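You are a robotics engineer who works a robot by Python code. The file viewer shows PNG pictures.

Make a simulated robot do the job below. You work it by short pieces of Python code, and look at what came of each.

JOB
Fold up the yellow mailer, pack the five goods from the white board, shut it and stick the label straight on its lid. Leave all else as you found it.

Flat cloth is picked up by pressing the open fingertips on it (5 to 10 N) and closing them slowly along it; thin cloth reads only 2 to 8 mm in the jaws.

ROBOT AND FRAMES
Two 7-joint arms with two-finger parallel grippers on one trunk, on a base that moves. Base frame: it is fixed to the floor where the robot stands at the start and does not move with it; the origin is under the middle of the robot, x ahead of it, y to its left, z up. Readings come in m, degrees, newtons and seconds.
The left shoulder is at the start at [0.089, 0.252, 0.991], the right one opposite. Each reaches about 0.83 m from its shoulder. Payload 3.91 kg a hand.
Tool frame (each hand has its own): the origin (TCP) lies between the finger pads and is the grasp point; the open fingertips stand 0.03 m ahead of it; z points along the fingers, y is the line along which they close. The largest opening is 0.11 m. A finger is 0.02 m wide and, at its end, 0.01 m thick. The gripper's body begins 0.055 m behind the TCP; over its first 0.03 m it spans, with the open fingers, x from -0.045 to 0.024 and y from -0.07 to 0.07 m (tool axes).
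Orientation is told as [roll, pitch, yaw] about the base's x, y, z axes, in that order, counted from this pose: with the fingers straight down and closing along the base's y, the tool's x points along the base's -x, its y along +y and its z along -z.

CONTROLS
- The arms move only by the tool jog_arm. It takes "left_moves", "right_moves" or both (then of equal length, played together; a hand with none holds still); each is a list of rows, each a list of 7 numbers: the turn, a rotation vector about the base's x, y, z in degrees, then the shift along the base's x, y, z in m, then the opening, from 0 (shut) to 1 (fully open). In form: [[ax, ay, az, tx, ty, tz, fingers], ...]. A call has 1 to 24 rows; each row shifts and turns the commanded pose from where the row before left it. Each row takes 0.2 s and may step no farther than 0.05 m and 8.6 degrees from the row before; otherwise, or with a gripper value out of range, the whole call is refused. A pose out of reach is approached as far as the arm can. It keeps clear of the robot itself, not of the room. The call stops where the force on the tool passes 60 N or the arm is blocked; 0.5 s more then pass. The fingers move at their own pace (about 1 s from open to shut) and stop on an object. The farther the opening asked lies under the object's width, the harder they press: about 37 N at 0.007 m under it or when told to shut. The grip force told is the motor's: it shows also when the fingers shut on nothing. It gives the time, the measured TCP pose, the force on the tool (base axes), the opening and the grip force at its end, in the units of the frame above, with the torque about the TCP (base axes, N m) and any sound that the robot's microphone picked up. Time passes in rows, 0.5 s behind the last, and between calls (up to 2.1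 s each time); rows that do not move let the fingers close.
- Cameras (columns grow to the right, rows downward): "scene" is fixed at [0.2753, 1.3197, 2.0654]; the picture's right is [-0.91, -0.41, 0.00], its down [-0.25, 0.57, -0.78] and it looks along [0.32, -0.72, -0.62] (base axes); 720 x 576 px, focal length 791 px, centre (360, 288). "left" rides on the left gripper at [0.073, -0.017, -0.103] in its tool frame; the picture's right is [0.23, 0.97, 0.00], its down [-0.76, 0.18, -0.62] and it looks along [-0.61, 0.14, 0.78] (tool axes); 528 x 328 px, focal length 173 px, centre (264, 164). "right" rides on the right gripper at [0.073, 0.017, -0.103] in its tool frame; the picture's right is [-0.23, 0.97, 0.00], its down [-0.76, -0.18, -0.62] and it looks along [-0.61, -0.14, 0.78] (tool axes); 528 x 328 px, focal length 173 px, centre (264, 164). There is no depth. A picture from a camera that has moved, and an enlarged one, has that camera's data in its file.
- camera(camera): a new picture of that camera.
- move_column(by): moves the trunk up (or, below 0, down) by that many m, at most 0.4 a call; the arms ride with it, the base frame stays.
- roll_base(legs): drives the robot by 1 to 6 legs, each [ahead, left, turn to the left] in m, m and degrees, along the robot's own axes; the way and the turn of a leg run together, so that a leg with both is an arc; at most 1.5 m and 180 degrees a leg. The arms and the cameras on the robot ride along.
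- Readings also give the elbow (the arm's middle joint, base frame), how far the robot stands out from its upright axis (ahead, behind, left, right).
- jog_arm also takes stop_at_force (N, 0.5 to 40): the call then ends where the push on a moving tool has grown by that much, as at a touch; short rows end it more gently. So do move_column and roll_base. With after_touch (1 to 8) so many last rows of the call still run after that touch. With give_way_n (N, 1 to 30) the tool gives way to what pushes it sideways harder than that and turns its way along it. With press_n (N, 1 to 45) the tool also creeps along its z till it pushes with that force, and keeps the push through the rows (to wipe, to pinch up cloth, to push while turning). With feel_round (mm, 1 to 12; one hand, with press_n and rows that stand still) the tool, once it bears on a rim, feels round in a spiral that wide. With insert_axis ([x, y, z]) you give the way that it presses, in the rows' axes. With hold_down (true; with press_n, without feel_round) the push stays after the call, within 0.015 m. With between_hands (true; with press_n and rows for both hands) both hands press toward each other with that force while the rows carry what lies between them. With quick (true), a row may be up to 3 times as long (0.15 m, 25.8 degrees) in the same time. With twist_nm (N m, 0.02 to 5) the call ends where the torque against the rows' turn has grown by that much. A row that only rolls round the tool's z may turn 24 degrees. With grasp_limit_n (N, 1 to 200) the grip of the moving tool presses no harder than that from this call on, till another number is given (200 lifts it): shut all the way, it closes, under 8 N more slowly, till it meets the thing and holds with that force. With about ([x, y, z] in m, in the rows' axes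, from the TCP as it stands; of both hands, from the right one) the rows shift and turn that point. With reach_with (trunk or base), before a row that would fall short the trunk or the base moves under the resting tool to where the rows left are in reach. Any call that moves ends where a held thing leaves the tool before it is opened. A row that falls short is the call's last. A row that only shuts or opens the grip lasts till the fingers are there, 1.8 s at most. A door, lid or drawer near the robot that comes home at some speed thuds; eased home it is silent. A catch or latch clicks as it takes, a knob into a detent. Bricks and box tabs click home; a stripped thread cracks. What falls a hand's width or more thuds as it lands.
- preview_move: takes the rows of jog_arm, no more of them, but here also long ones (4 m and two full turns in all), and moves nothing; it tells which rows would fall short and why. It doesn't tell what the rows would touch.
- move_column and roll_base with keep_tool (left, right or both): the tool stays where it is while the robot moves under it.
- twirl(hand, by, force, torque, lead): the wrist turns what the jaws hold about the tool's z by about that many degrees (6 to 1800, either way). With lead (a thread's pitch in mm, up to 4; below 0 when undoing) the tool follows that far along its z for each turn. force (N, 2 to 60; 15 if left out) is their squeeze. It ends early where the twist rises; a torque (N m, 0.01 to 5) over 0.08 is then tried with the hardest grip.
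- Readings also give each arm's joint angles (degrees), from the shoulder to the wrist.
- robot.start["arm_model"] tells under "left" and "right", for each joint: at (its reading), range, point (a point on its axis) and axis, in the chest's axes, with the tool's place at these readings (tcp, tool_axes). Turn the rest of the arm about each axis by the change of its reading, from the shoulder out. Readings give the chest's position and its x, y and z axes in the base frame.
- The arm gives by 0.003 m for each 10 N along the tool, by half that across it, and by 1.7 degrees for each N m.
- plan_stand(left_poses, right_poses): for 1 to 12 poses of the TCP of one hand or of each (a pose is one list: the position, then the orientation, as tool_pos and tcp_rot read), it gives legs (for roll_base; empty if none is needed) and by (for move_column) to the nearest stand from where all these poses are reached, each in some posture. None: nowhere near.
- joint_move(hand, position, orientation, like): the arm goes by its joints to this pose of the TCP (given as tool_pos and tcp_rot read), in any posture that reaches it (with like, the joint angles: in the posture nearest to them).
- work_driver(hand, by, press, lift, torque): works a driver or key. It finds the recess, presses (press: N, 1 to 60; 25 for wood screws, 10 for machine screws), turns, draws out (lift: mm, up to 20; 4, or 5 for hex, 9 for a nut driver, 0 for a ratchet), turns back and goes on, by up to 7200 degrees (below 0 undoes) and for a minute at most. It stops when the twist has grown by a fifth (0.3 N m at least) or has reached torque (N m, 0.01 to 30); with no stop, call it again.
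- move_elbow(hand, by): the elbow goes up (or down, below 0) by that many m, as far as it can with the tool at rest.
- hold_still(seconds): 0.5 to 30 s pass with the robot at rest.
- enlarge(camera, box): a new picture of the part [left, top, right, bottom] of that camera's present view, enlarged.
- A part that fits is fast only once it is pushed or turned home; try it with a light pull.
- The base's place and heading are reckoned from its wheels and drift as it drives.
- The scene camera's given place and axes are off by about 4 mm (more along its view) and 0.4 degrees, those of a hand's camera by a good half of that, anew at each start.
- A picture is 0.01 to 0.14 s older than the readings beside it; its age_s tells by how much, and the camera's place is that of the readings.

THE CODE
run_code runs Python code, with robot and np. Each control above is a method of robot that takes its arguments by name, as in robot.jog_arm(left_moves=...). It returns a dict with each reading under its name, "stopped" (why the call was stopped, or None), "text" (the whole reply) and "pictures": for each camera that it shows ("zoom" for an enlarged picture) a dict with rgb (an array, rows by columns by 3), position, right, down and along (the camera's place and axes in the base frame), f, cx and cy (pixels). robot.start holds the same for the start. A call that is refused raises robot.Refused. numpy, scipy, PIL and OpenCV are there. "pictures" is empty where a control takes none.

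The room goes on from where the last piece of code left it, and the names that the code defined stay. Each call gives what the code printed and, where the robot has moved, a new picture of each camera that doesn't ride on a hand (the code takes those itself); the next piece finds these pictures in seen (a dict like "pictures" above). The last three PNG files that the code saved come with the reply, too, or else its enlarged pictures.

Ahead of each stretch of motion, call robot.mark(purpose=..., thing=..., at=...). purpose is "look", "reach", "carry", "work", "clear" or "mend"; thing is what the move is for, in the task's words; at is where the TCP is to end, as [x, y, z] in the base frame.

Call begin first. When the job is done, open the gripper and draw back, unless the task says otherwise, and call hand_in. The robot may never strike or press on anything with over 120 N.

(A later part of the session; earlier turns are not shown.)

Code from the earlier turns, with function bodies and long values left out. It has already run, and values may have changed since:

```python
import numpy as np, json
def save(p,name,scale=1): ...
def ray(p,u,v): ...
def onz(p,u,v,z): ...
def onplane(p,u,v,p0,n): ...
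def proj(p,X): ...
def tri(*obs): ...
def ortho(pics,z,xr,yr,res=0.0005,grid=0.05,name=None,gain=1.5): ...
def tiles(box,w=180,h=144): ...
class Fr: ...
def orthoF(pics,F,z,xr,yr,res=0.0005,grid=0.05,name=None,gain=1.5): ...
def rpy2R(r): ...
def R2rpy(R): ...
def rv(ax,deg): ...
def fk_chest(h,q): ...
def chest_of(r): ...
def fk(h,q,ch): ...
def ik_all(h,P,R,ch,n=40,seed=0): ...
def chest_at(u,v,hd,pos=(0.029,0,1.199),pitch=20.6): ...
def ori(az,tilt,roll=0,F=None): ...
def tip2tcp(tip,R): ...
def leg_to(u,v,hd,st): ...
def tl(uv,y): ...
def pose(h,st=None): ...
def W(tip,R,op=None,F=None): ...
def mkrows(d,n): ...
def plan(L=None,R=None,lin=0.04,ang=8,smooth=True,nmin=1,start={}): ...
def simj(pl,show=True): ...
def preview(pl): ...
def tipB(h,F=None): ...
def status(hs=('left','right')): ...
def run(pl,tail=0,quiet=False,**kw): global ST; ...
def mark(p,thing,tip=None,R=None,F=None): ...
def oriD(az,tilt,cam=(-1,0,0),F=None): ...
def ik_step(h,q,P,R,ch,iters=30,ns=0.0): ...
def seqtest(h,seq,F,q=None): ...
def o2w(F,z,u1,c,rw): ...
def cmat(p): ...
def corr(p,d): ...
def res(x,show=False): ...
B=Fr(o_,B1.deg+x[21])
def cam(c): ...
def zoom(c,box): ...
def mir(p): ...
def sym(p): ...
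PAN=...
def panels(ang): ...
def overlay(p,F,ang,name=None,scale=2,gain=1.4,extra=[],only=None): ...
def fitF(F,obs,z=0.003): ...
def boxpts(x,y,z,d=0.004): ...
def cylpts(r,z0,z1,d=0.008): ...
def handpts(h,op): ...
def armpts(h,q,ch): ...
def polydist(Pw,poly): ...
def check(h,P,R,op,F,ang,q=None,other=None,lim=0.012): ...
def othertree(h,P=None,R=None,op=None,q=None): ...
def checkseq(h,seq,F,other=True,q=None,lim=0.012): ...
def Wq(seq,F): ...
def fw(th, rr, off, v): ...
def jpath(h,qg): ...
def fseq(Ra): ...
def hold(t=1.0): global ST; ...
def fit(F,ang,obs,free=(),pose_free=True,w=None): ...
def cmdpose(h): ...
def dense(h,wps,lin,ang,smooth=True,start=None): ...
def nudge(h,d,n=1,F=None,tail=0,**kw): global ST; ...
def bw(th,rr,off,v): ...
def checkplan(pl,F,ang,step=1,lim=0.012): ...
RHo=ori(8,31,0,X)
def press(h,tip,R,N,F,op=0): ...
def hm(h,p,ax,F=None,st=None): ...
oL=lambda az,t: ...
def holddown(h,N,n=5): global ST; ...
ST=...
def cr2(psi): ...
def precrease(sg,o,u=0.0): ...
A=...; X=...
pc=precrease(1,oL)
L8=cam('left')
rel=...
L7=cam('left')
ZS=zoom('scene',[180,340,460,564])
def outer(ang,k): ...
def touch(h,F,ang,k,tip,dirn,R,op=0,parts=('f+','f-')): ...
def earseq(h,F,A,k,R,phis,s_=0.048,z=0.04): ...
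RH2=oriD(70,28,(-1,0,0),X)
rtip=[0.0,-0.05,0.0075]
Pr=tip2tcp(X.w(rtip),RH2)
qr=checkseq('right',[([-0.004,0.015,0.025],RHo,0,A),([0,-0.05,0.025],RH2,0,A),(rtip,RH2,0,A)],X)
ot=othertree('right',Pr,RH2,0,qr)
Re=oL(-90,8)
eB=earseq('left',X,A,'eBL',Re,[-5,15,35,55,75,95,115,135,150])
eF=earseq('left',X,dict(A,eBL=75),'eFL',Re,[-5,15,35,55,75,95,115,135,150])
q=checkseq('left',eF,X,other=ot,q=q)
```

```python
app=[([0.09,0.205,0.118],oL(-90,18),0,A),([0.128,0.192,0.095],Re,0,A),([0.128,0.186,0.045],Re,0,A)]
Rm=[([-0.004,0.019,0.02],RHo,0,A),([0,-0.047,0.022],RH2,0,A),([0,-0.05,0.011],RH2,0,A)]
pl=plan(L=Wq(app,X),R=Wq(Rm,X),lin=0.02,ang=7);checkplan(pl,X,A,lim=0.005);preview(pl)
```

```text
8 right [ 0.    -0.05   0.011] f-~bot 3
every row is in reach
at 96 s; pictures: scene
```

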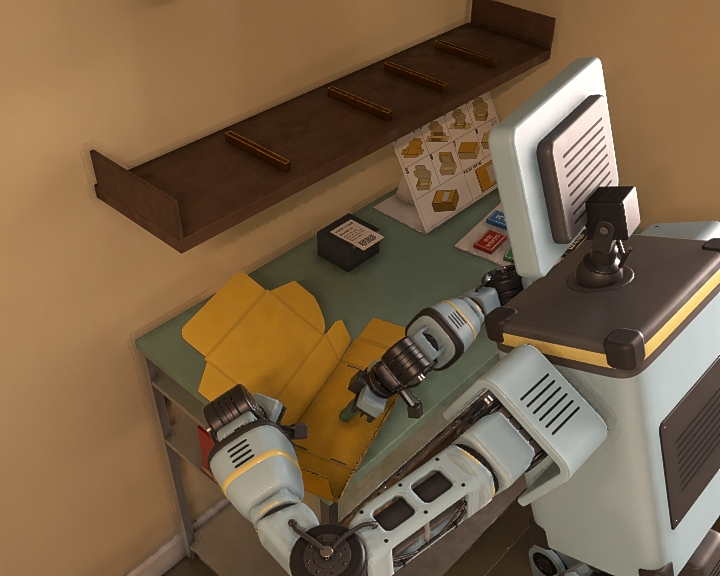

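```python
Rm=[([-0.004,0.019,0.027],RHo,0,A),([0,-0.047,0.029],RH2,0,A),([0,-0.05,0.017],RH2,0,A)]
mark('reach','back left ear of the mailer',app[-1][0],app[-1][1],X)
run(plan(L=Wq(app,X),R=Wq(Rm,X),lin=0.02,ang=7),quiet=True)
holddown('right',20,4)
L8=cam('left'); overlay(L8,X,A,'a.png')
mark('work','back left ear of the mailer',eB[-1][0],Re,X)
run(plan(L=Wq(eB[1:7],X),lin=0.012,ang=3),quiet=True);print(ST['stopped'],ST['left_contact_force'])
L8=cam('left'); overlay(L8,X,eB[6][3],'b.png')
run(plan(L=Wq(eB[7:],X),lin=0.005,ang=3),tail=2,stop_at_force=5);print(tipB('left',X))
L7=cam('left'); overlay(L7,X,dict(A,eBL=140),'l.png')
```

```text
left tip [-0.0641  0.3101  0.0478] az -72 tilt 8.6 F [-0.3  0.1  0.4] M [-0.02 -0.02  0.  ] w 0.0004 gf 28.0 q [ 70.  54. -41.  88.  73. -96.  40.] elb [-0.37  0.43  0.21]
right tip [-0.1131  0.0438  0.0065] az 89 tilt 28.3 F [-0.4 -4.  18.6] M [0.   0.12 0.02] w 0.0 gf 28.5 q [  77.    4.  -68.   81. -116.   75. -130.] elb [-0.26 -0.33  0.16]
t 99.5 stopped None ["right joints allow a turn about the tool's z of: [210.0, -40.0]"]
None [-0.2, 1.3, 1.8]
left tip [-0.103   0.1995  0.0402] az -71 tilt 8.0 F [-1.1  1.   1.5] M [-0.03  0.03 -0.03] w 0.0004 gf 28.2 q [ 67.  49. -45. 105.  70. -98.  60.] elb [-0.36  0.41  0.19]
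right tip [-0.113   0.0438  0.0065] az 89 tilt 28.3 F [-1.2 -3.9 20.9] M [-0.02  0.14  0.05] w 0.0 gf 28.5 q [  77.    4.  -68.   81. -116.   75. -130.] elb [-0.26 -0.33  0.16]
t 104.5 stopped None ["left joints allow a turn about the tool's z of: [230.0, -120.0]"]
[0.0557 0.0932 0.0402]
at 105 s; pictures: scene, a.png, b.png, l.png
```

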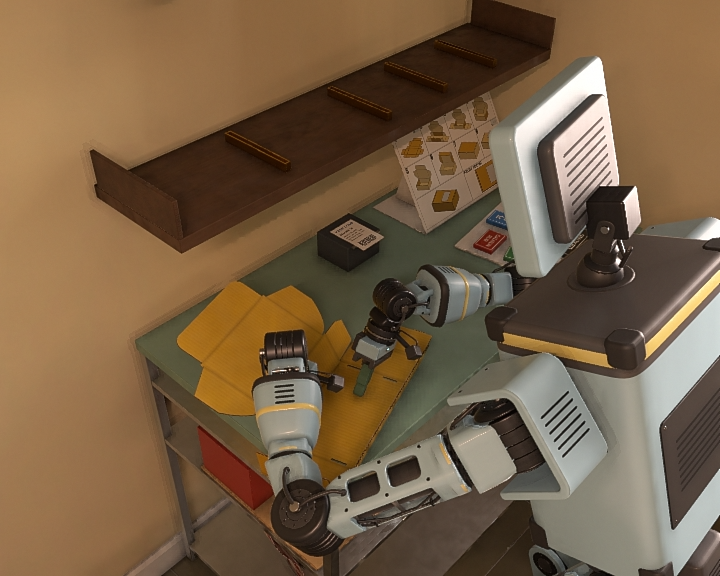

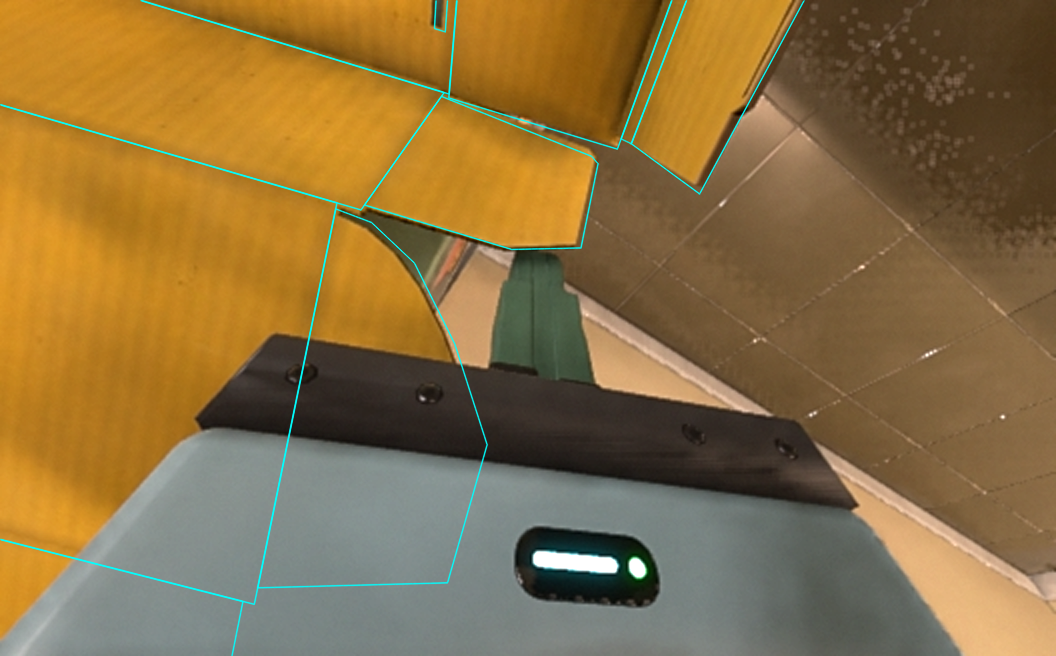

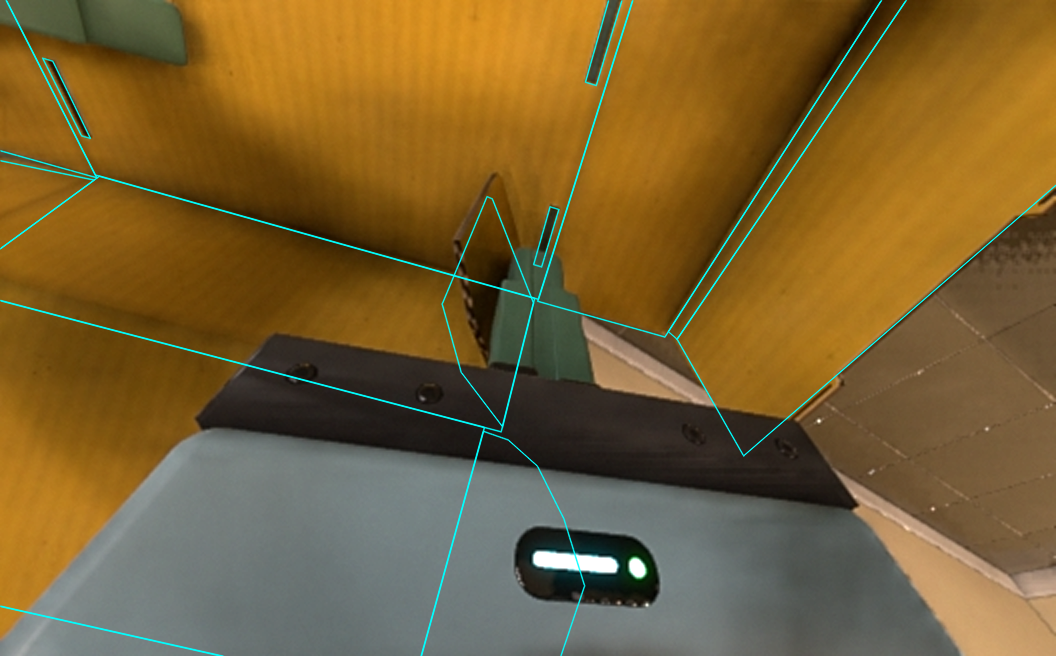

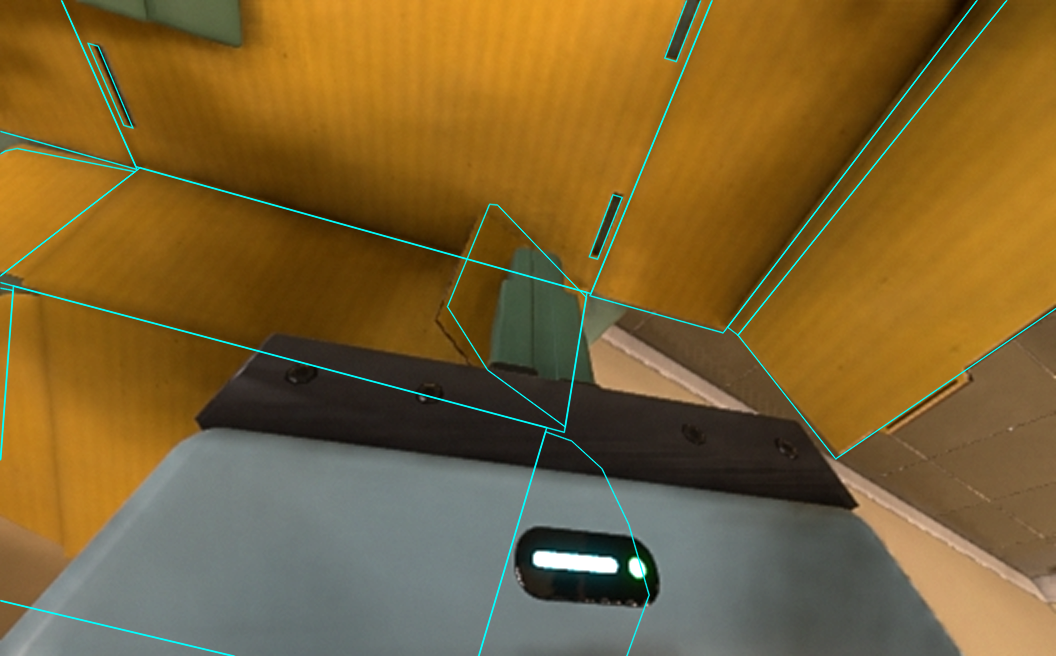

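```python
_,A2=fit(X,dict(A,eBL=140),[('eBL',3,L7,(437/2,319/2)),('eBL',2,L7,(486/2,203/2))],free=['Bk','eBL'],pose_free=False)
nudge('left',[0.007,-0.003,-0.001],3,X,tail=2,stop_at_force=5)
L7=cam('left'); overlay(L7,X,A2,'l.png')
ZS=zoom('scene',[160,250,440,474]); overlay(ZS,X,A2,'b.png',1.5)
```

```text
pose [-0.1276  0.0938 17.7884] {'F': 74, 'Bk': 65.9, 'lid': -37.8, 'dL': 0.5, 'eBL': 141.5, 'eBR': -6.5, 'tL': 52, 'iL': 30} res mm [ 2.2 -1.3 -0.2  2.9]
left tip [-0.095   0.1979  0.0375] az -71 tilt 8.0 F [-1.4 -0.4  0.1] M [-0.    0.03  0.02] w 0.0004 gf 28.4 q [ 68.  48. -45. 103.  69. -98.  59.] elb [-0.35  0.4   0.19]
t 105.7 stopped None ["left joints allow a turn about the tool's z of: [230.0, -120.0]"]
at 106 s; pictures: scene, l.png, b.png
```

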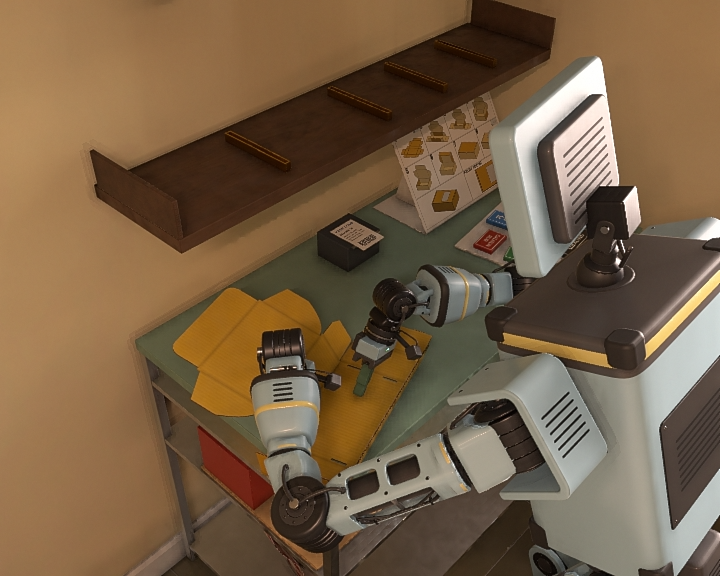

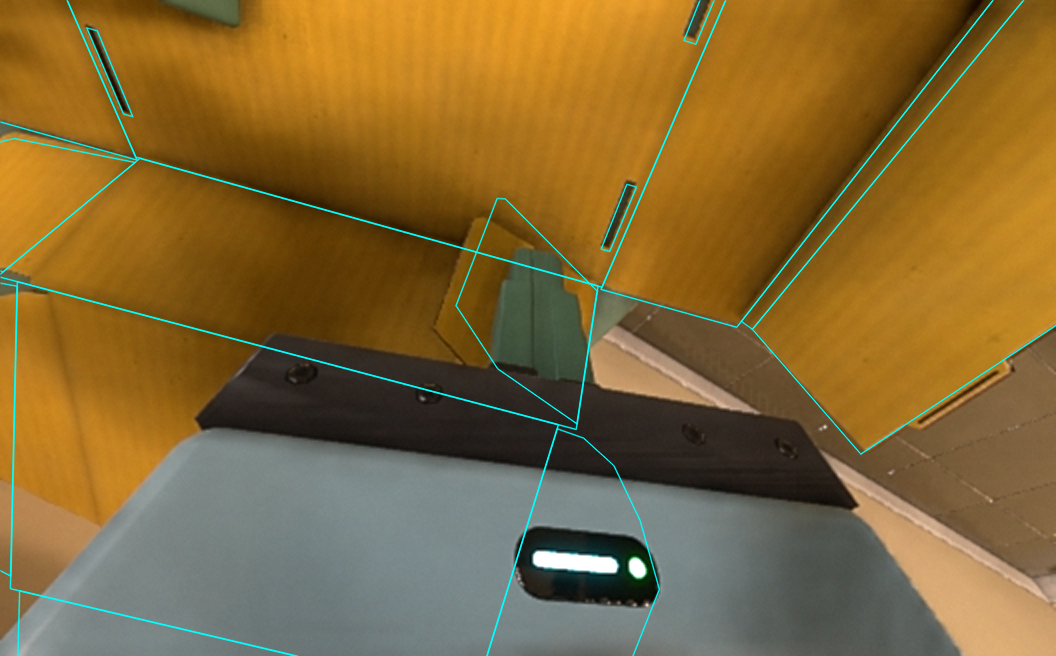

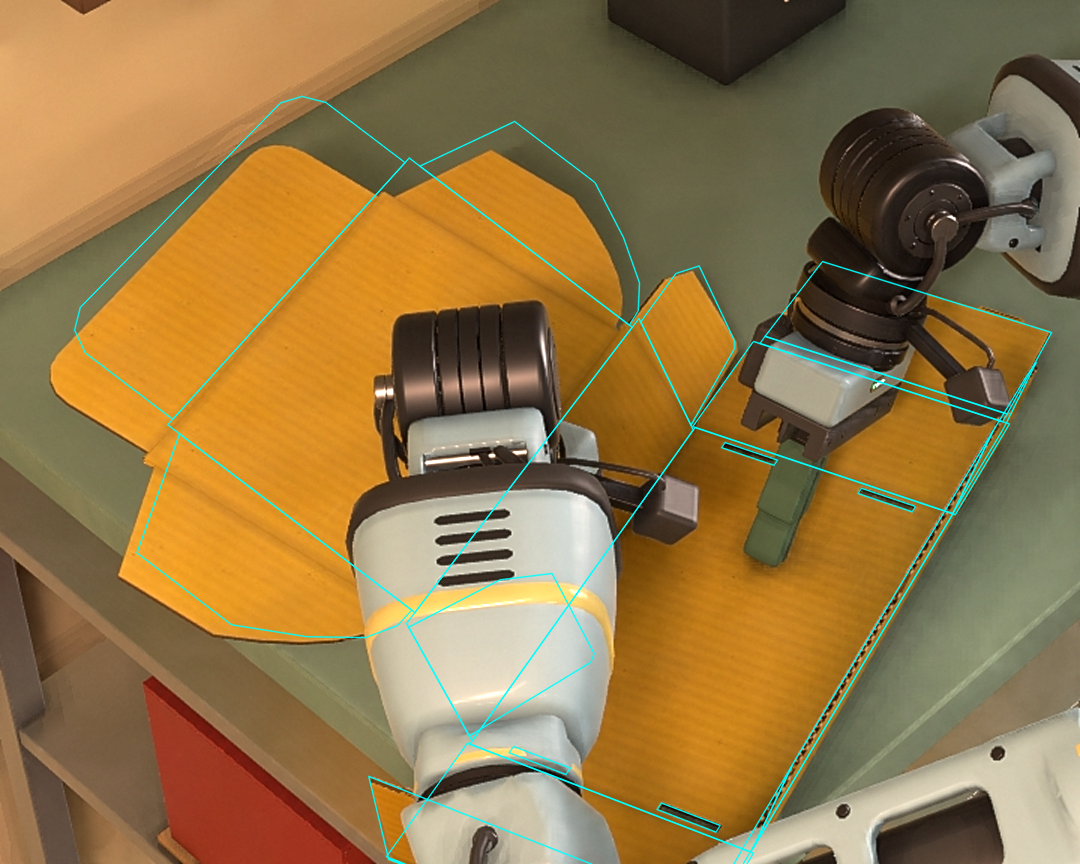

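```python
_,A2=fit(X,dict(A,eBL=150),[('eBL',3,L7,(435/2,327/2)),('eBL',2,L7,(474/2,218/2)),('lid',1,ZS,(145/1.5,459/1.5)),('lid',2,ZS,(386/1.5,192/1.5)),('eBR',3,ZS,(691/1.5,270/1.5))],free=['Bk','eBL','lid','eBR'],pose_free=False)
rel=[([0.046,0.104,0.042],Re,0,A),([0.036,0.125,0.046],Re,0,A),([0.034,0.15,0.056],Re,0,A),([0.025,0.175,0.085],Re,0,A),([-0.01,0.18,0.115],Re,0,A),([-0.06,0.18,0.115],Re,0,A)]
mark('clear','back left ear of the mailer',rel[-1][0],Re,X)
run(plan(L=Wq(rel,X),lin=0.016,ang=3),tail=1)
L7=cam('left'); overlay(L7,X,dict(A,eBL=80),'l.png')
ZS=zoom('scene',[160,250,440,474]); overlay(ZS,X,dict(A,eBL=80),'b.png',1.5)
```

```text
pose [-0.1276  0.0938 17.7884] {'F': 74, 'Bk': 61.1, 'lid': -44.3, 'dL': 0.5, 'eBL': 152.2, 'eBR': -7.7, 'tL': 52, 'iL': 30} res mm [ 0.2  0.7  1.2  1.   0.8 -0.1  0.2  0.3 -0.2 -1. ]
left tip [-0.2407  0.2476  0.115 ] az -73 tilt 8.2 F [-0.4 -0.1  0.1] M [0.   0.   0.03] w 0.0004 gf 27.8 q [ 56.  77. -31. 133.  89. -93.  68.] elb [-0.46  0.49  0.28]
right tip [-0.113   0.0438  0.0065] az 89 tilt 28.2 F [-1.6 -3.4 19.3] M [-0.    0.16  0.02] w 0.0 gf 28.7 q [  77.    4.  -68.   81. -116.   75. -130.] elb [-0.26 -0.33  0.16]
t 109.1 stopped None ["left joints allow a turn about the tool's z of: [240.0, -100.0]"]
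at 109 s; pictures: scene, l.png, b.png
```

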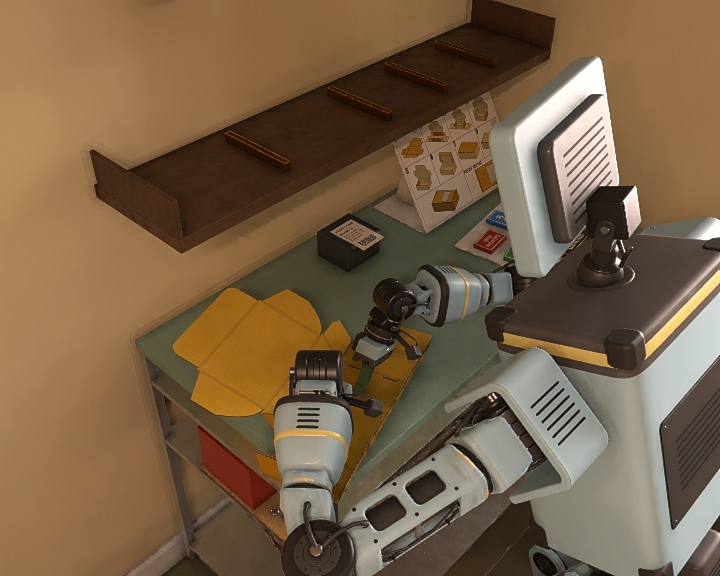

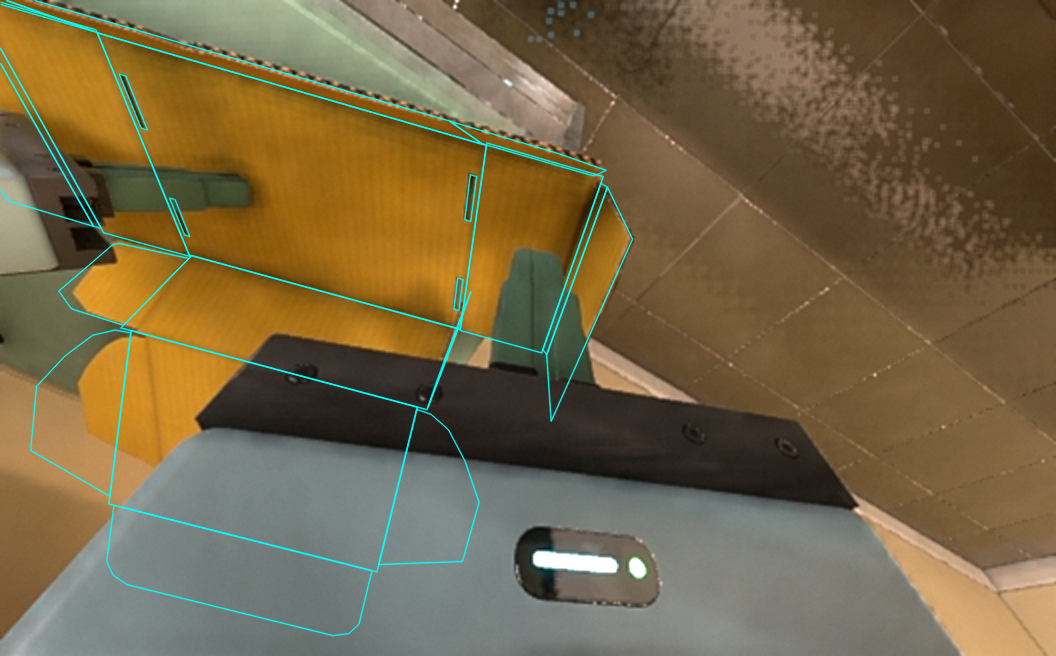

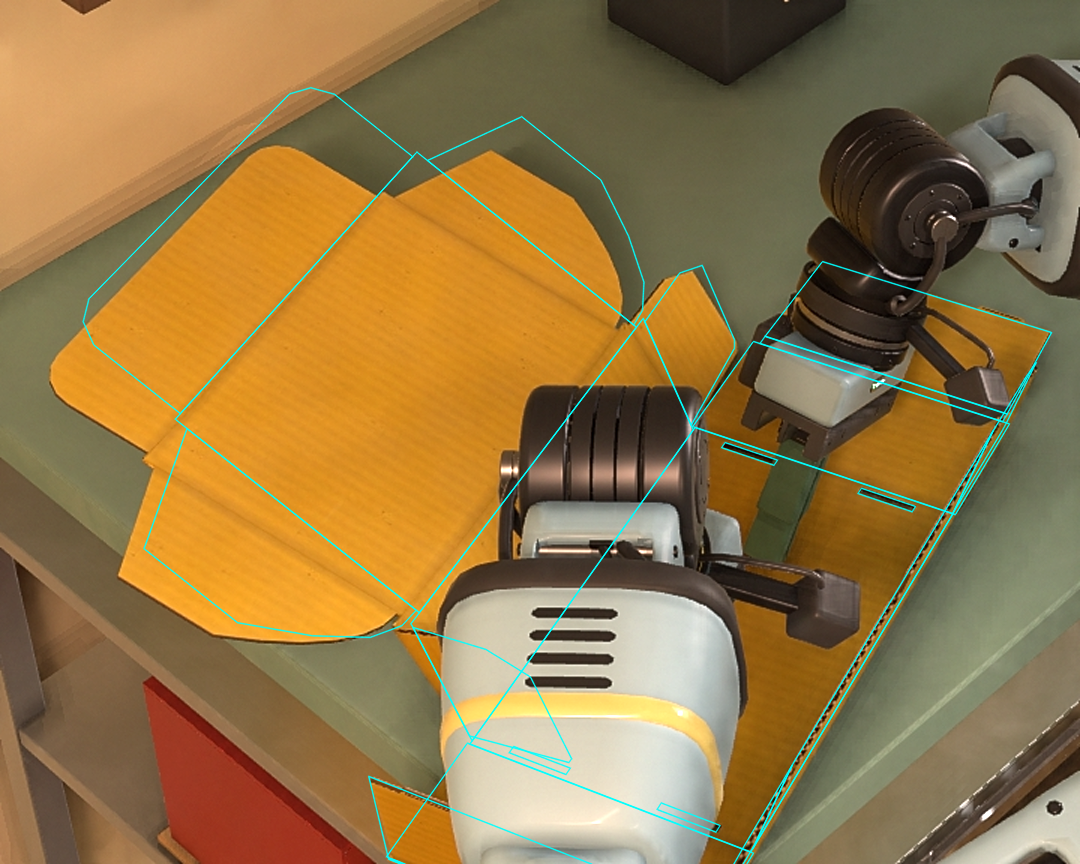

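```python
A.update(Bk=61,lid=-44,eBL=80,eBR=-7.5,F=73)
def earseq2(h,F,A,k,R,steps,s_=0.05):
    back=k[1]=='B'; sg=1 if k[2]=='L' else -1; su=1 if back else -1; wk='Bk' if back else 'F'; seq=[]
    for ph,thd,hh in steps:
        th=np.radians(thd);w=np.array([su*np.cos(th),0,np.sin(th)]);n=np.array([-su*np.sin(th),0,np.cos(th)]);vv=np.array([0,sg,0.])
        a=np.radians(ph);e=vv*np.cos(a)+n*np.sin(a);m=vv*np.sin(a)-n*np.cos(a)
        p=np.array([su*0.079,sg*0.1253,0.003])+s_*e+w*hh; ang={**A,k:ph,wk:thd}
        seq.append((touch(h,F,ang,k,p,[m[0],m[1],0],R),R,0,ang))
    return seq
eF=earseq2('left',X,A,'eFL',Re,[(0,73,0.04),(18,75,0.036),(38,76,0.032),(58,76,0.028),(78,76,0.025),(98,77,0.022),(118,79,0.02),(138,82,0.019),(156,83,0.019)])
app=[([-0.105,0.183,0.112],Re,0,A),([-0.126,0.182,0.085],Re,0,A),([-0.125,0.18,0.048],Re,0,A)]
_=checkseq('left',app+eF,X,lim=0.008);pl=plan(L=Wq(app+eF,X),lin=0.014,ang=3);preview(pl)
```

```text
[-0.105  0.183  0.112] [ 60.  86. -39. 142.  91. -85.  73.]  | 
[-0.126  0.182  0.085] [ 58.  87. -44. 144.  87. -81.  74.] ERR 0.007 | 
[-0.125  0.18   0.048] [ 53.  86. -48. 144.  78. -77.  75.] ERR 0.007 | 
[-0.114  0.175  0.041] [ 54.  83. -49. 142.  77. -78.  75.]  | f+~eFL 4, f-~eFL 3
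[-0.098  0.181  0.042] [ 56.  83. -50. 139.  78. -77.  72.]  | f-~eFL 3
[-0.077  0.181  0.041] [ 59.  81. -51. 135.  79. -79.  69.]  | f-~eFL 3
[-0.057  0.172  0.04 ] [ 63.  77. -53. 131.  79. -81.  68.]  | f-~eFL 3
[-0.041  0.155  0.039] [ 68.  73. -57. 127.  79. -83.  69.]  | f-~eFL 3
[-0.033  0.135  0.036] [ 73.  69. -62. 125.  78. -83.  71.]  | f-~eFL 3
[-0.032  0.117  0.031] [ 77.  66. -68. 124.  77. -83.  73.]  | f-~eFL 3
[-0.036  0.1    0.026] [ 81.  64. -72. 124.  76. -82.  77.]  | f-~eFL 3
[-0.046  0.086  0.024] [ 83.  62. -76. 126.  75. -81.  80.]  | f+~eFL 7, f-~eFL 3
left hand would fall short: row 5 (row 5: joint 4 at its end (1 is at the shoulder); short by 0.01 m and 0.0 degrees; another posture of the arm reaches the last pose; with reach_with the robot looks for a place from which the rows are in reach)
at 109 s; pictures: scene
```

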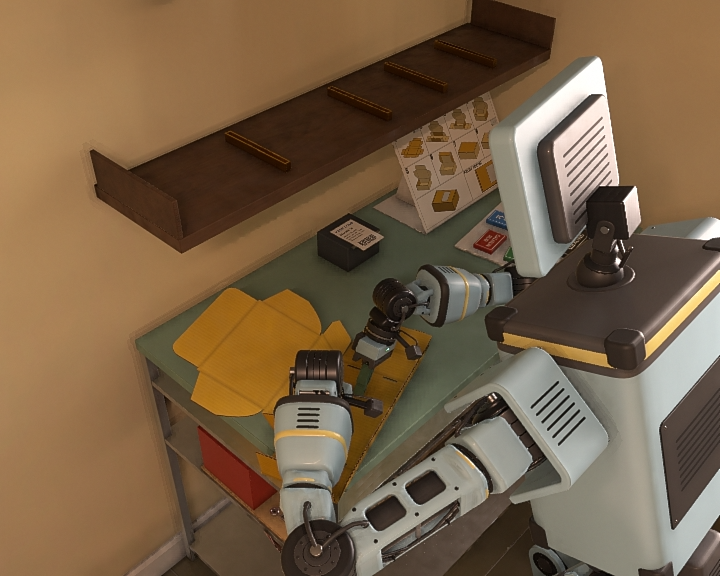

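```python
Rf=oL(-135,15)
eF=earseq2('left',X,A,'eFL',Rf,[(0,73,0.04),(18,75,0.036),(38,76,0.032),(58,76,0.028),(78,76,0.025),(98,77,0.022),(118,79,0.02),(138,82,0.019),(156,83,0.019)])
app=[([-0.108,0.18,0.108],Rf,0,A),([-0.131,0.178,0.082],Rf,0,A),([-0.133,0.175,0.05],Rf,0,A)]
_=checkseq('left',app+eF,X,lim=0.008);pl=plan(L=Wq(app+eF,X),lin=0.014,ang=3);a=preview(pl)
if 'every row' in a['text']:
    mark('work','front left ear of the mailer',eF[-1][0],Rf,X)
    run(plan(L=Wq(app+eF[:6],X),lin=0.014,ang=3),quiet=True);print(ST['stopped'],ST['left_contact_force'])
    L8=cam('left'); overlay(L8,X,eF[5][3],'b.png')
    run(plan(L=Wq(eF[6:],X),lin=0.005,ang=3),tail=2,stop_at_force=6);print(tipB('left',X))
    L7=cam('left'); overlay(L7,X,eF[-1][3],'l.png')
```

```text
[-0.108  0.18   0.108] [ 61.  83. -41. 134. 100. -88.  67.]  | 
[-0.131  0.178  0.082] [ 61.  85. -48. 139.  96. -82.  68.]  | 
[-0.133  0.175  0.05 ] [ 60.  84. -53. 138.  90. -78.  68.]  | 
[-0.12   0.175  0.041] [ 61.  82. -55. 135.  90. -78.  66.]  | f+~eFL 4, f-~eFL 3
[-0.102  0.183  0.042] [ 62.  82. -55. 131.  91. -79.  63.]  | f-~eFL 2
[-0.08   0.184  0.041] [ 65.  80. -56. 127.  92. -81.  61.]  | f-~eFL 3
[-0.058  0.173  0.04 ] [ 69.  76. -59. 122.  92. -83.  60.]  | f-~eFL 3
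[-0.041  0.155  0.039] [ 74.  71. -62. 119.  91. -84.  61.]  | f-~eFL 3
[-0.034  0.132  0.036] [ 78.  68. -67. 117.  90. -84.  63.]  | f-~eFL 3
[-0.032  0.116  0.031] [ 82.  65. -71. 116.  90. -82.  65.]  | f-~eFL 3
[-0.037  0.099  0.026] [ 84.  63. -75. 116.  89. -81.  68.]  | f-~eFL 3
[-0.047  0.086  0.024] [ 85.  62. -77. 118.  89. -80.  71.]  | f+~eFL 7, f-~eFL 3
every row is in reach
None [-7.5, 26.9, 8.8]
left tip [-0.1987  0.2127  0.0367] az -122 tilt 14.7 F [-5.1  3.9  1. ] M [-0.01 -0.03  0.07] w 0.0004 gf 27.8 q [ 59.  61. -42. 116.  84. -97.  63.] elb [-0.41  0.45  0.21]
right tip [-0.1084  0.0409  0.0081] az 87 tilt 27.7 F [ 7.4 -6.8 15.1] M [-0.1  -0.2  -0.02] w 0.0 gf 29.1 q [  77.    4.  -68.   80. -117.   75. -130.] elb [-0.26 -0.33  0.16]
t 114.3 stopped stopped in row 4 (left hand): the force on the tool changed by as much as was asked; the commanded pose now lies on the row's line, as far along as the tool got ["left joints allow a turn about the tool's z of: [230.0, -110.0]", "stopped in row 4 (left hand): the force on the tool changed by as much as was asked; the commanded pose now lies on the row's line, as far along as the tool got"]
[-0.0314  0.1349  0.0367]
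at 114 s; pictures: scene, b.png, l.png
```

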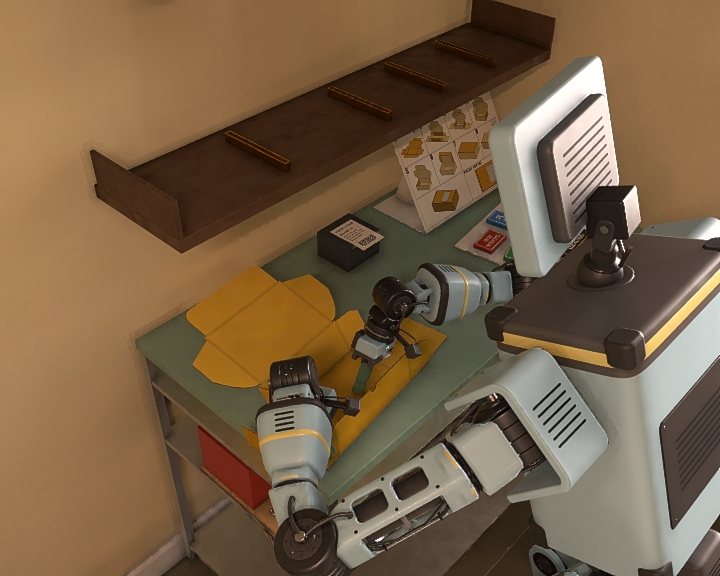

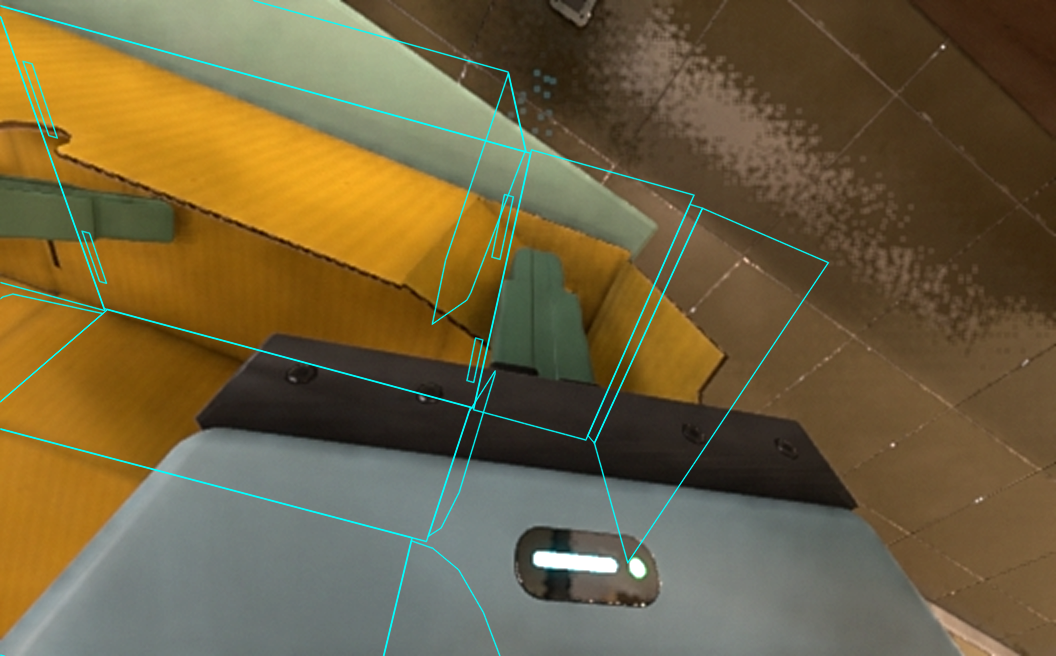

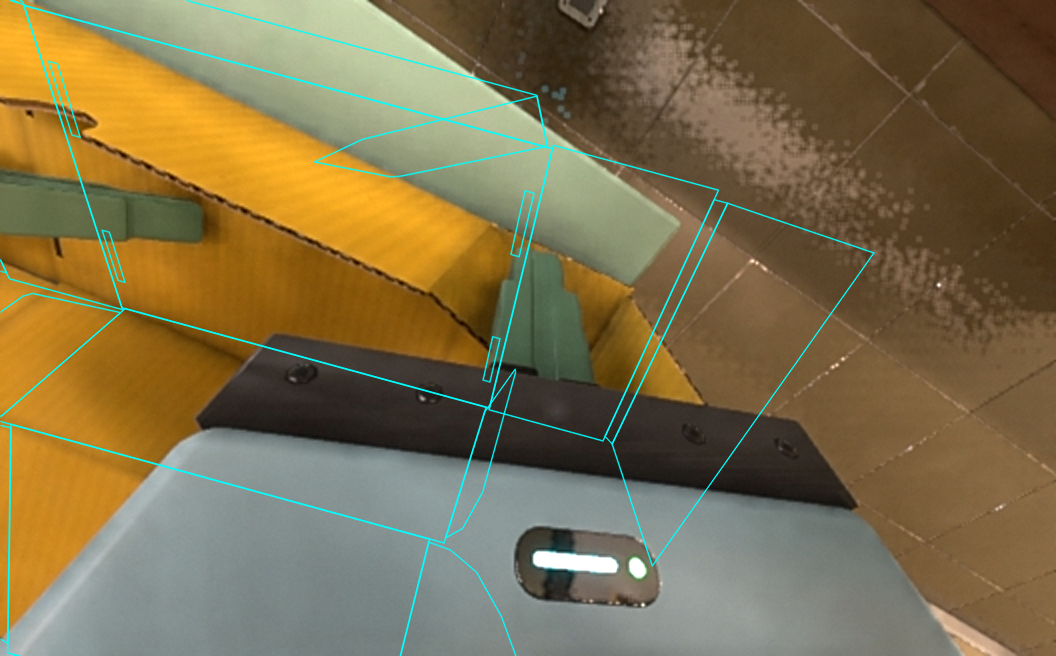

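```python
ZS=zoom('scene',[170,250,470,490]); overlay(ZS,X,None,'b.png',1.5)
ZL=zoom('left',[150,60,430,234]); overlay(ZL,X,None,'l.png')
R7=cam('right'); overlay(R7,X,None,'r.png')
```

```text
at 114 s; pictures: b.png, l.png, r.png
```

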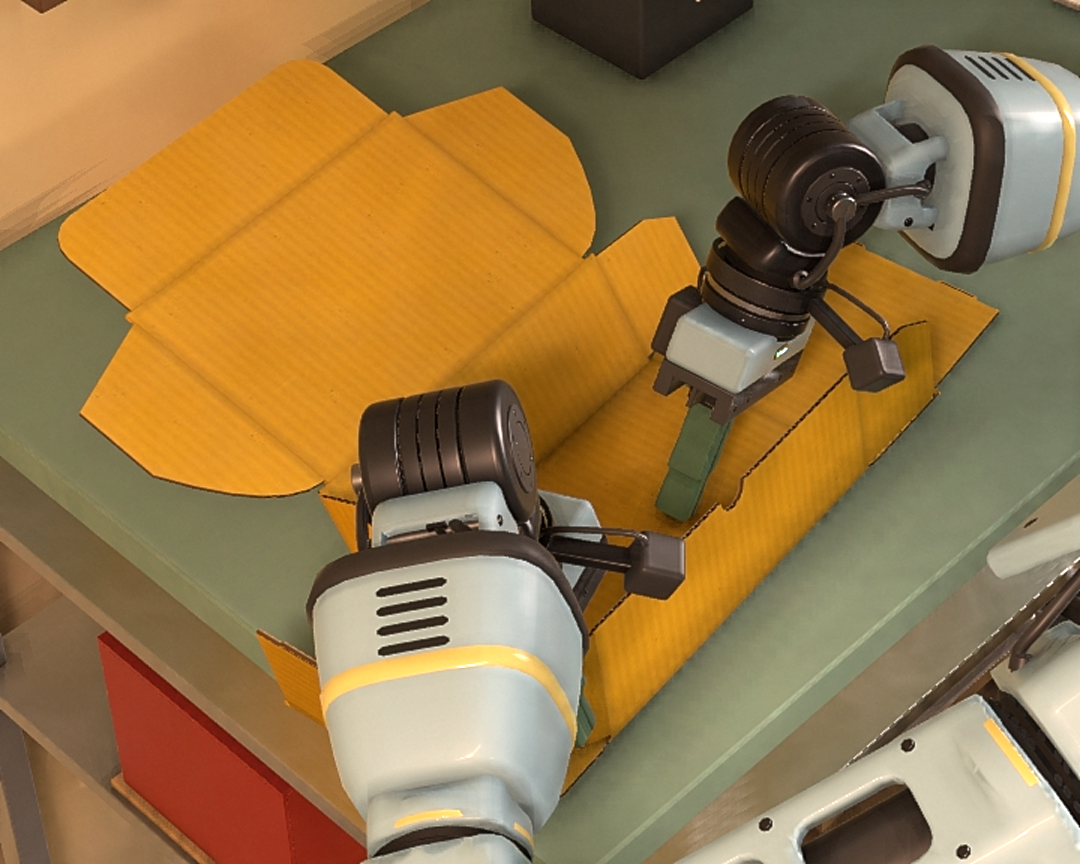

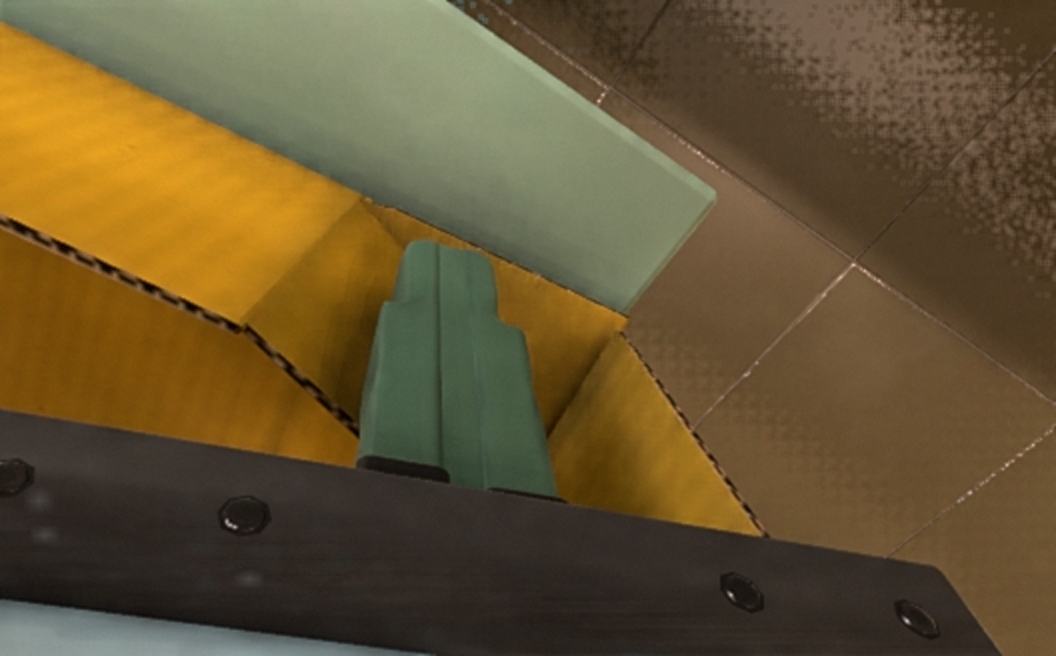

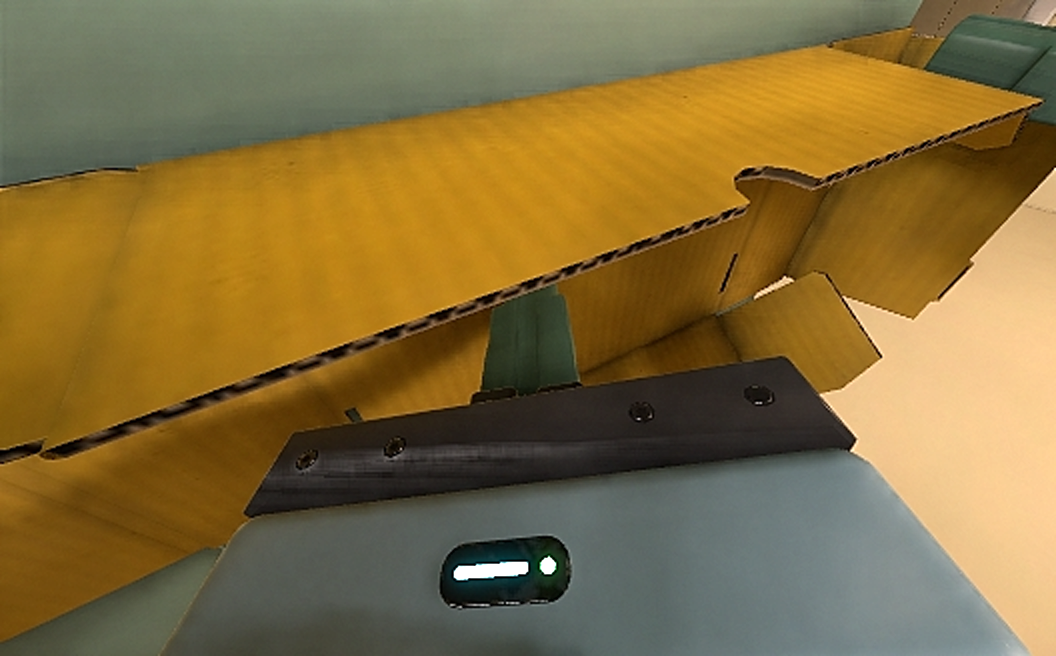

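```python
Xg=Fr(B.w([-0.10,0.09,0]),B.deg+2)
X,A2=fit(Xg,dict(A,F=105,eFL=25,eFR=-8,sL=0),[('lid',1,ZS,(125/1.5,317/1.5)),('lid',2,ZS,(394/1.5,111/1.5)),('eBR',3,ZS,(675/1.5,217/1.5)),('iR',3,ZS,(998/1.5,312/1.5)),('eFR',3,ZS,(926/1.5,322/1.5)),
 ('F',(-0.1582,0.011),ZS,(722/1.5,506/1.5)),('iL',2,ZS,(258/1.5,631/1.5)),('Bk',1,ZS,(322/1.5,487/1.5)),
 ('F',0,ZL,(244/2,328/2)),('sL',3,ZL,(627/2,322/2)),('F',0,R7,(1040/2,104/2)),('F',3,R7,(48/2,457/2)),('eBL',3,R7,(881/2,357/2)),('eBL',2,R7,(826/2,273/2)),('iL',2,R7,(913/2,317/2)),('bot',(0.059,0.123),R7,(724/2,292/2)),('bot',(0.026,0.123),R7,(736/2,254/2)),
 ('eFL',(-0.1575+0.0035*0.5,0.152),ZL,(358/2,432/2))][:-1],free=['Bk','lid','eBR','F','eFR','iL','eBL','sL'])
for e in (20,35,50): print(e,check('left',*pose('left'),0,X,dict(A2,eFL=e)),panels(dict(A2,eFL=e))['eFL'][1].round(4))
print(tipB('left',X),tipB('right',X))
overlay(ZL,X,dict(A2,eFL=35),'l.png');overlay(R7,X,dict(A2,eFL=35),'r.png');overlay(ZS,X,dict(A2,eFL=35),'b.png',1.5)
```

```text
pose [-0.1016  0.0711  7.398 ] {'F': 99.1, 'Bk': 57.7, 'lid': -39.8, 'dL': 0.5, 'eBL': 83.4, 'eBR': -3.1, 'tL': 52, 'iL': 28.5, 'eFL': 25, 'eFR': -1.0, 'sL': -1.6} res mm [ 0.6  0.5  0.4 -0.2 -0.3 -1.6  2.1  1.6  0.7 -2.1 -3.   0.  -0.6  1.3 -2.   4.6  1.9  1.7  0.9 -0.7  2.1  0.2 -0.7  3.9  2.1  1.1 -1.4 -0.5 -0.4  1.8 -3.6
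  0.  -0.4 -1.4]
20 f+~eFL 5, f-~eFL 0 [-0.0544  0.1925  0.0026]
35 f-~eFL 3 [-0.0381  0.1839 -0.0001]
50 f-~eFL 8 [-0.0245  0.1713 -0.0022]
[-0.078   0.1529  0.0367] [-0.0106 -0.029   0.0081]
at 114 s; pictures: l.png, r.png, b.png
```

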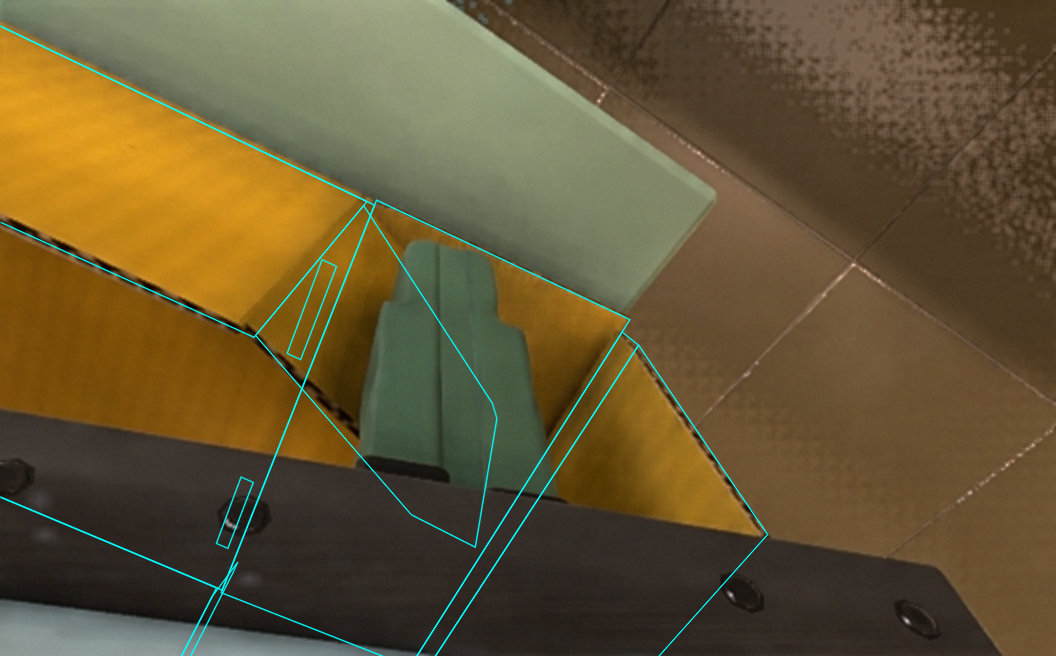

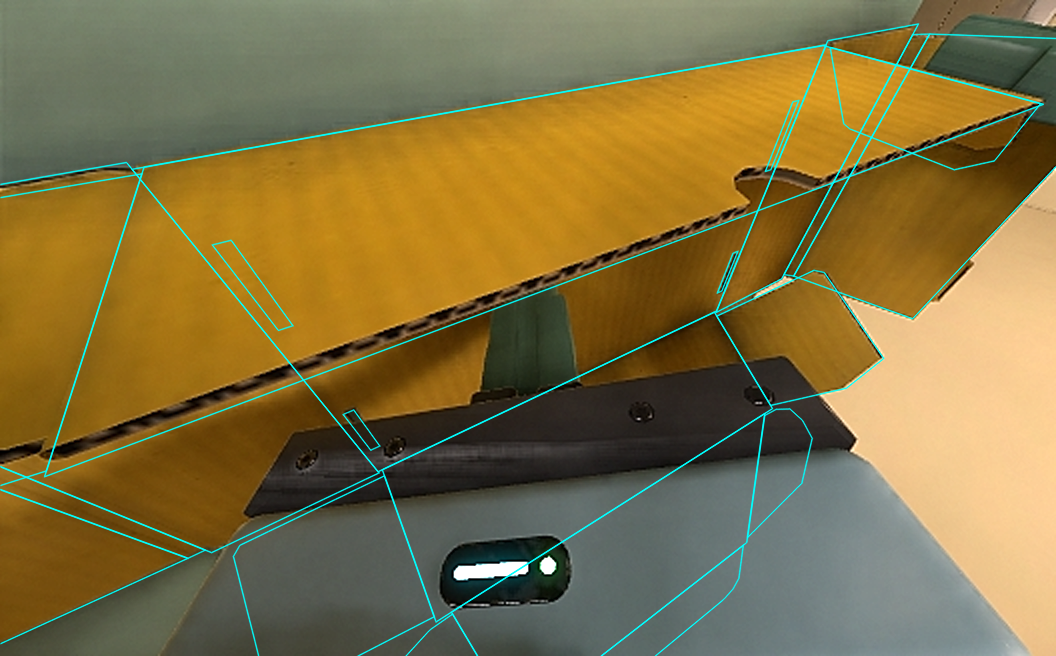

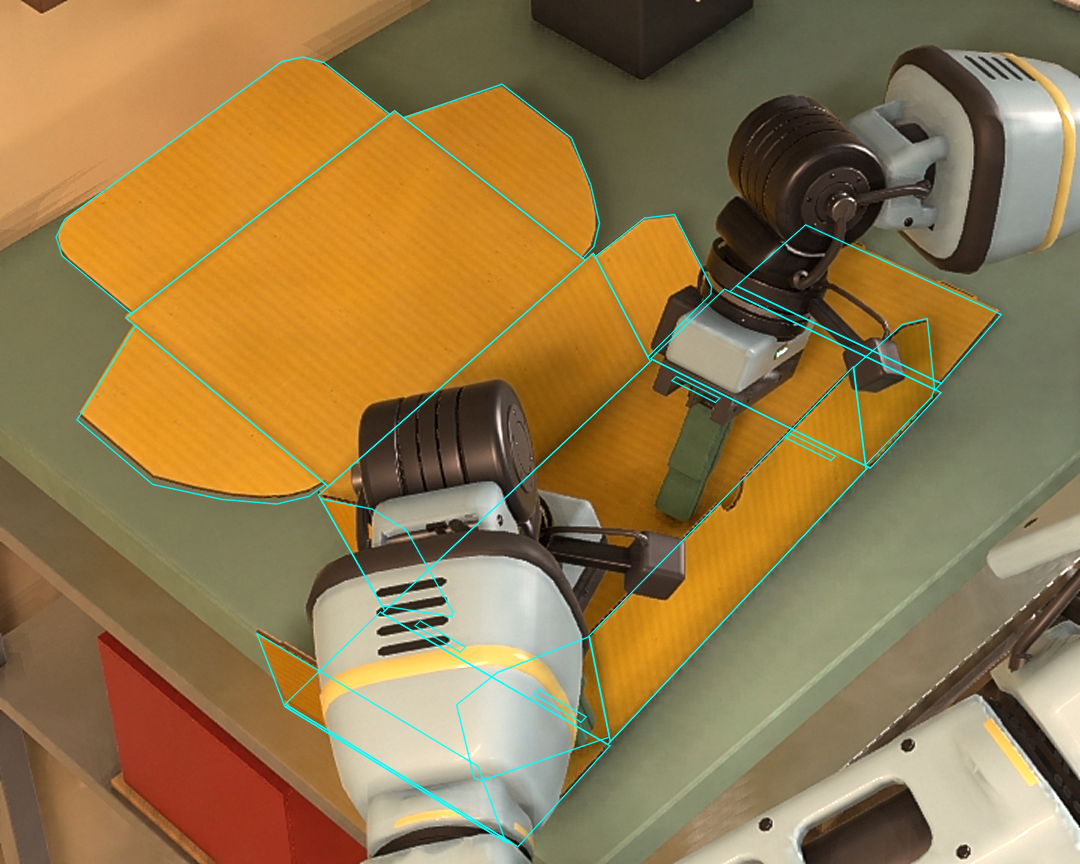

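```python
A=dict(A2,F=75,eFL=5,sL=0,eFR=-4); oL=lambda az,t:oriD(az,t,(-1,0,0),X)
Rf1=oL(-35,27)
back=[([-0.092,0.160,0.037],pose('left')[1],0,A),([-0.112,0.172,0.033],oL(-80,14),0,A),([-0.114,0.178,0.024],Rf1,0,A)]
_=checkseq('left',back,X,lim=0.008);pl=plan(L=Wq(back,X),lin=0.012,ang=5);a=preview(pl)
mark('mend','front left ear of the mailer',back[-1][0],Rf1,X)
run(pl,quiet=True)
nudge('right',[0.002,-0.0015,0]);holddown('right',24,4)
L7=cam('left'); overlay(L7,X,A,'l.png');R7=cam('right'); overlay(R7,X,A,'r.png')
ZS=zoom('scene',[170,250,470,490]); overlay(ZS,X,A,'b.png',1.5)
```

```text
[-0.092  0.16   0.037] [ 63.  66. -49. 118.  87. -91.  63.]  | f+~eFL 0, f-~eFL 0
[-0.112  0.172  0.033] [ 64.  80. -58. 131.  81. -72.  56.]  | 
[-0.114  0.178  0.024] [ 54.  90. -62. 142.  51. -50.  74.]  | 
every row is in reach
right tip [-0.1079  0.0431  0.0071] az 88 tilt 28.2 F [ 4.8 -1.4 20.1] M [ 0.03 -0.01 -0.04] w 0.0 gf 29.1 q [  77.    4.  -68.   80. -116.   75. -130.] elb [-0.26 -0.33  0.16]
t 117.7 stopped None ["right joints allow a turn about the tool's z of: [210.0, -40.0]"]
left tip [-0.2376  0.2321  0.0247] az -28 tilt 27.4 F [ 0.4 -0.5 -0.1] M [ 0.01 -0.02 -0.01] w 0.0004 gf 28.5 q [ 33.  90. -41. 142.  51. -49.  74.] elb [-0.51  0.5   0.32]
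right tip [-0.1078  0.0431  0.007 ] az 88 tilt 28.3 F [ 2.3 -3.1 23.9] M [-0.02  0.08 -0.02] w 0.0 gf 29.1 q [  77.    4.  -68.   80. -116.   75. -131.] elb [-0.26 -0.33  0.16]
t 118.7 stopped None ["right joints allow a turn about the tool's z of: [210.0, -40.0]"]
at 119 s; pictures: scene, l.png, r.png, b.png
```

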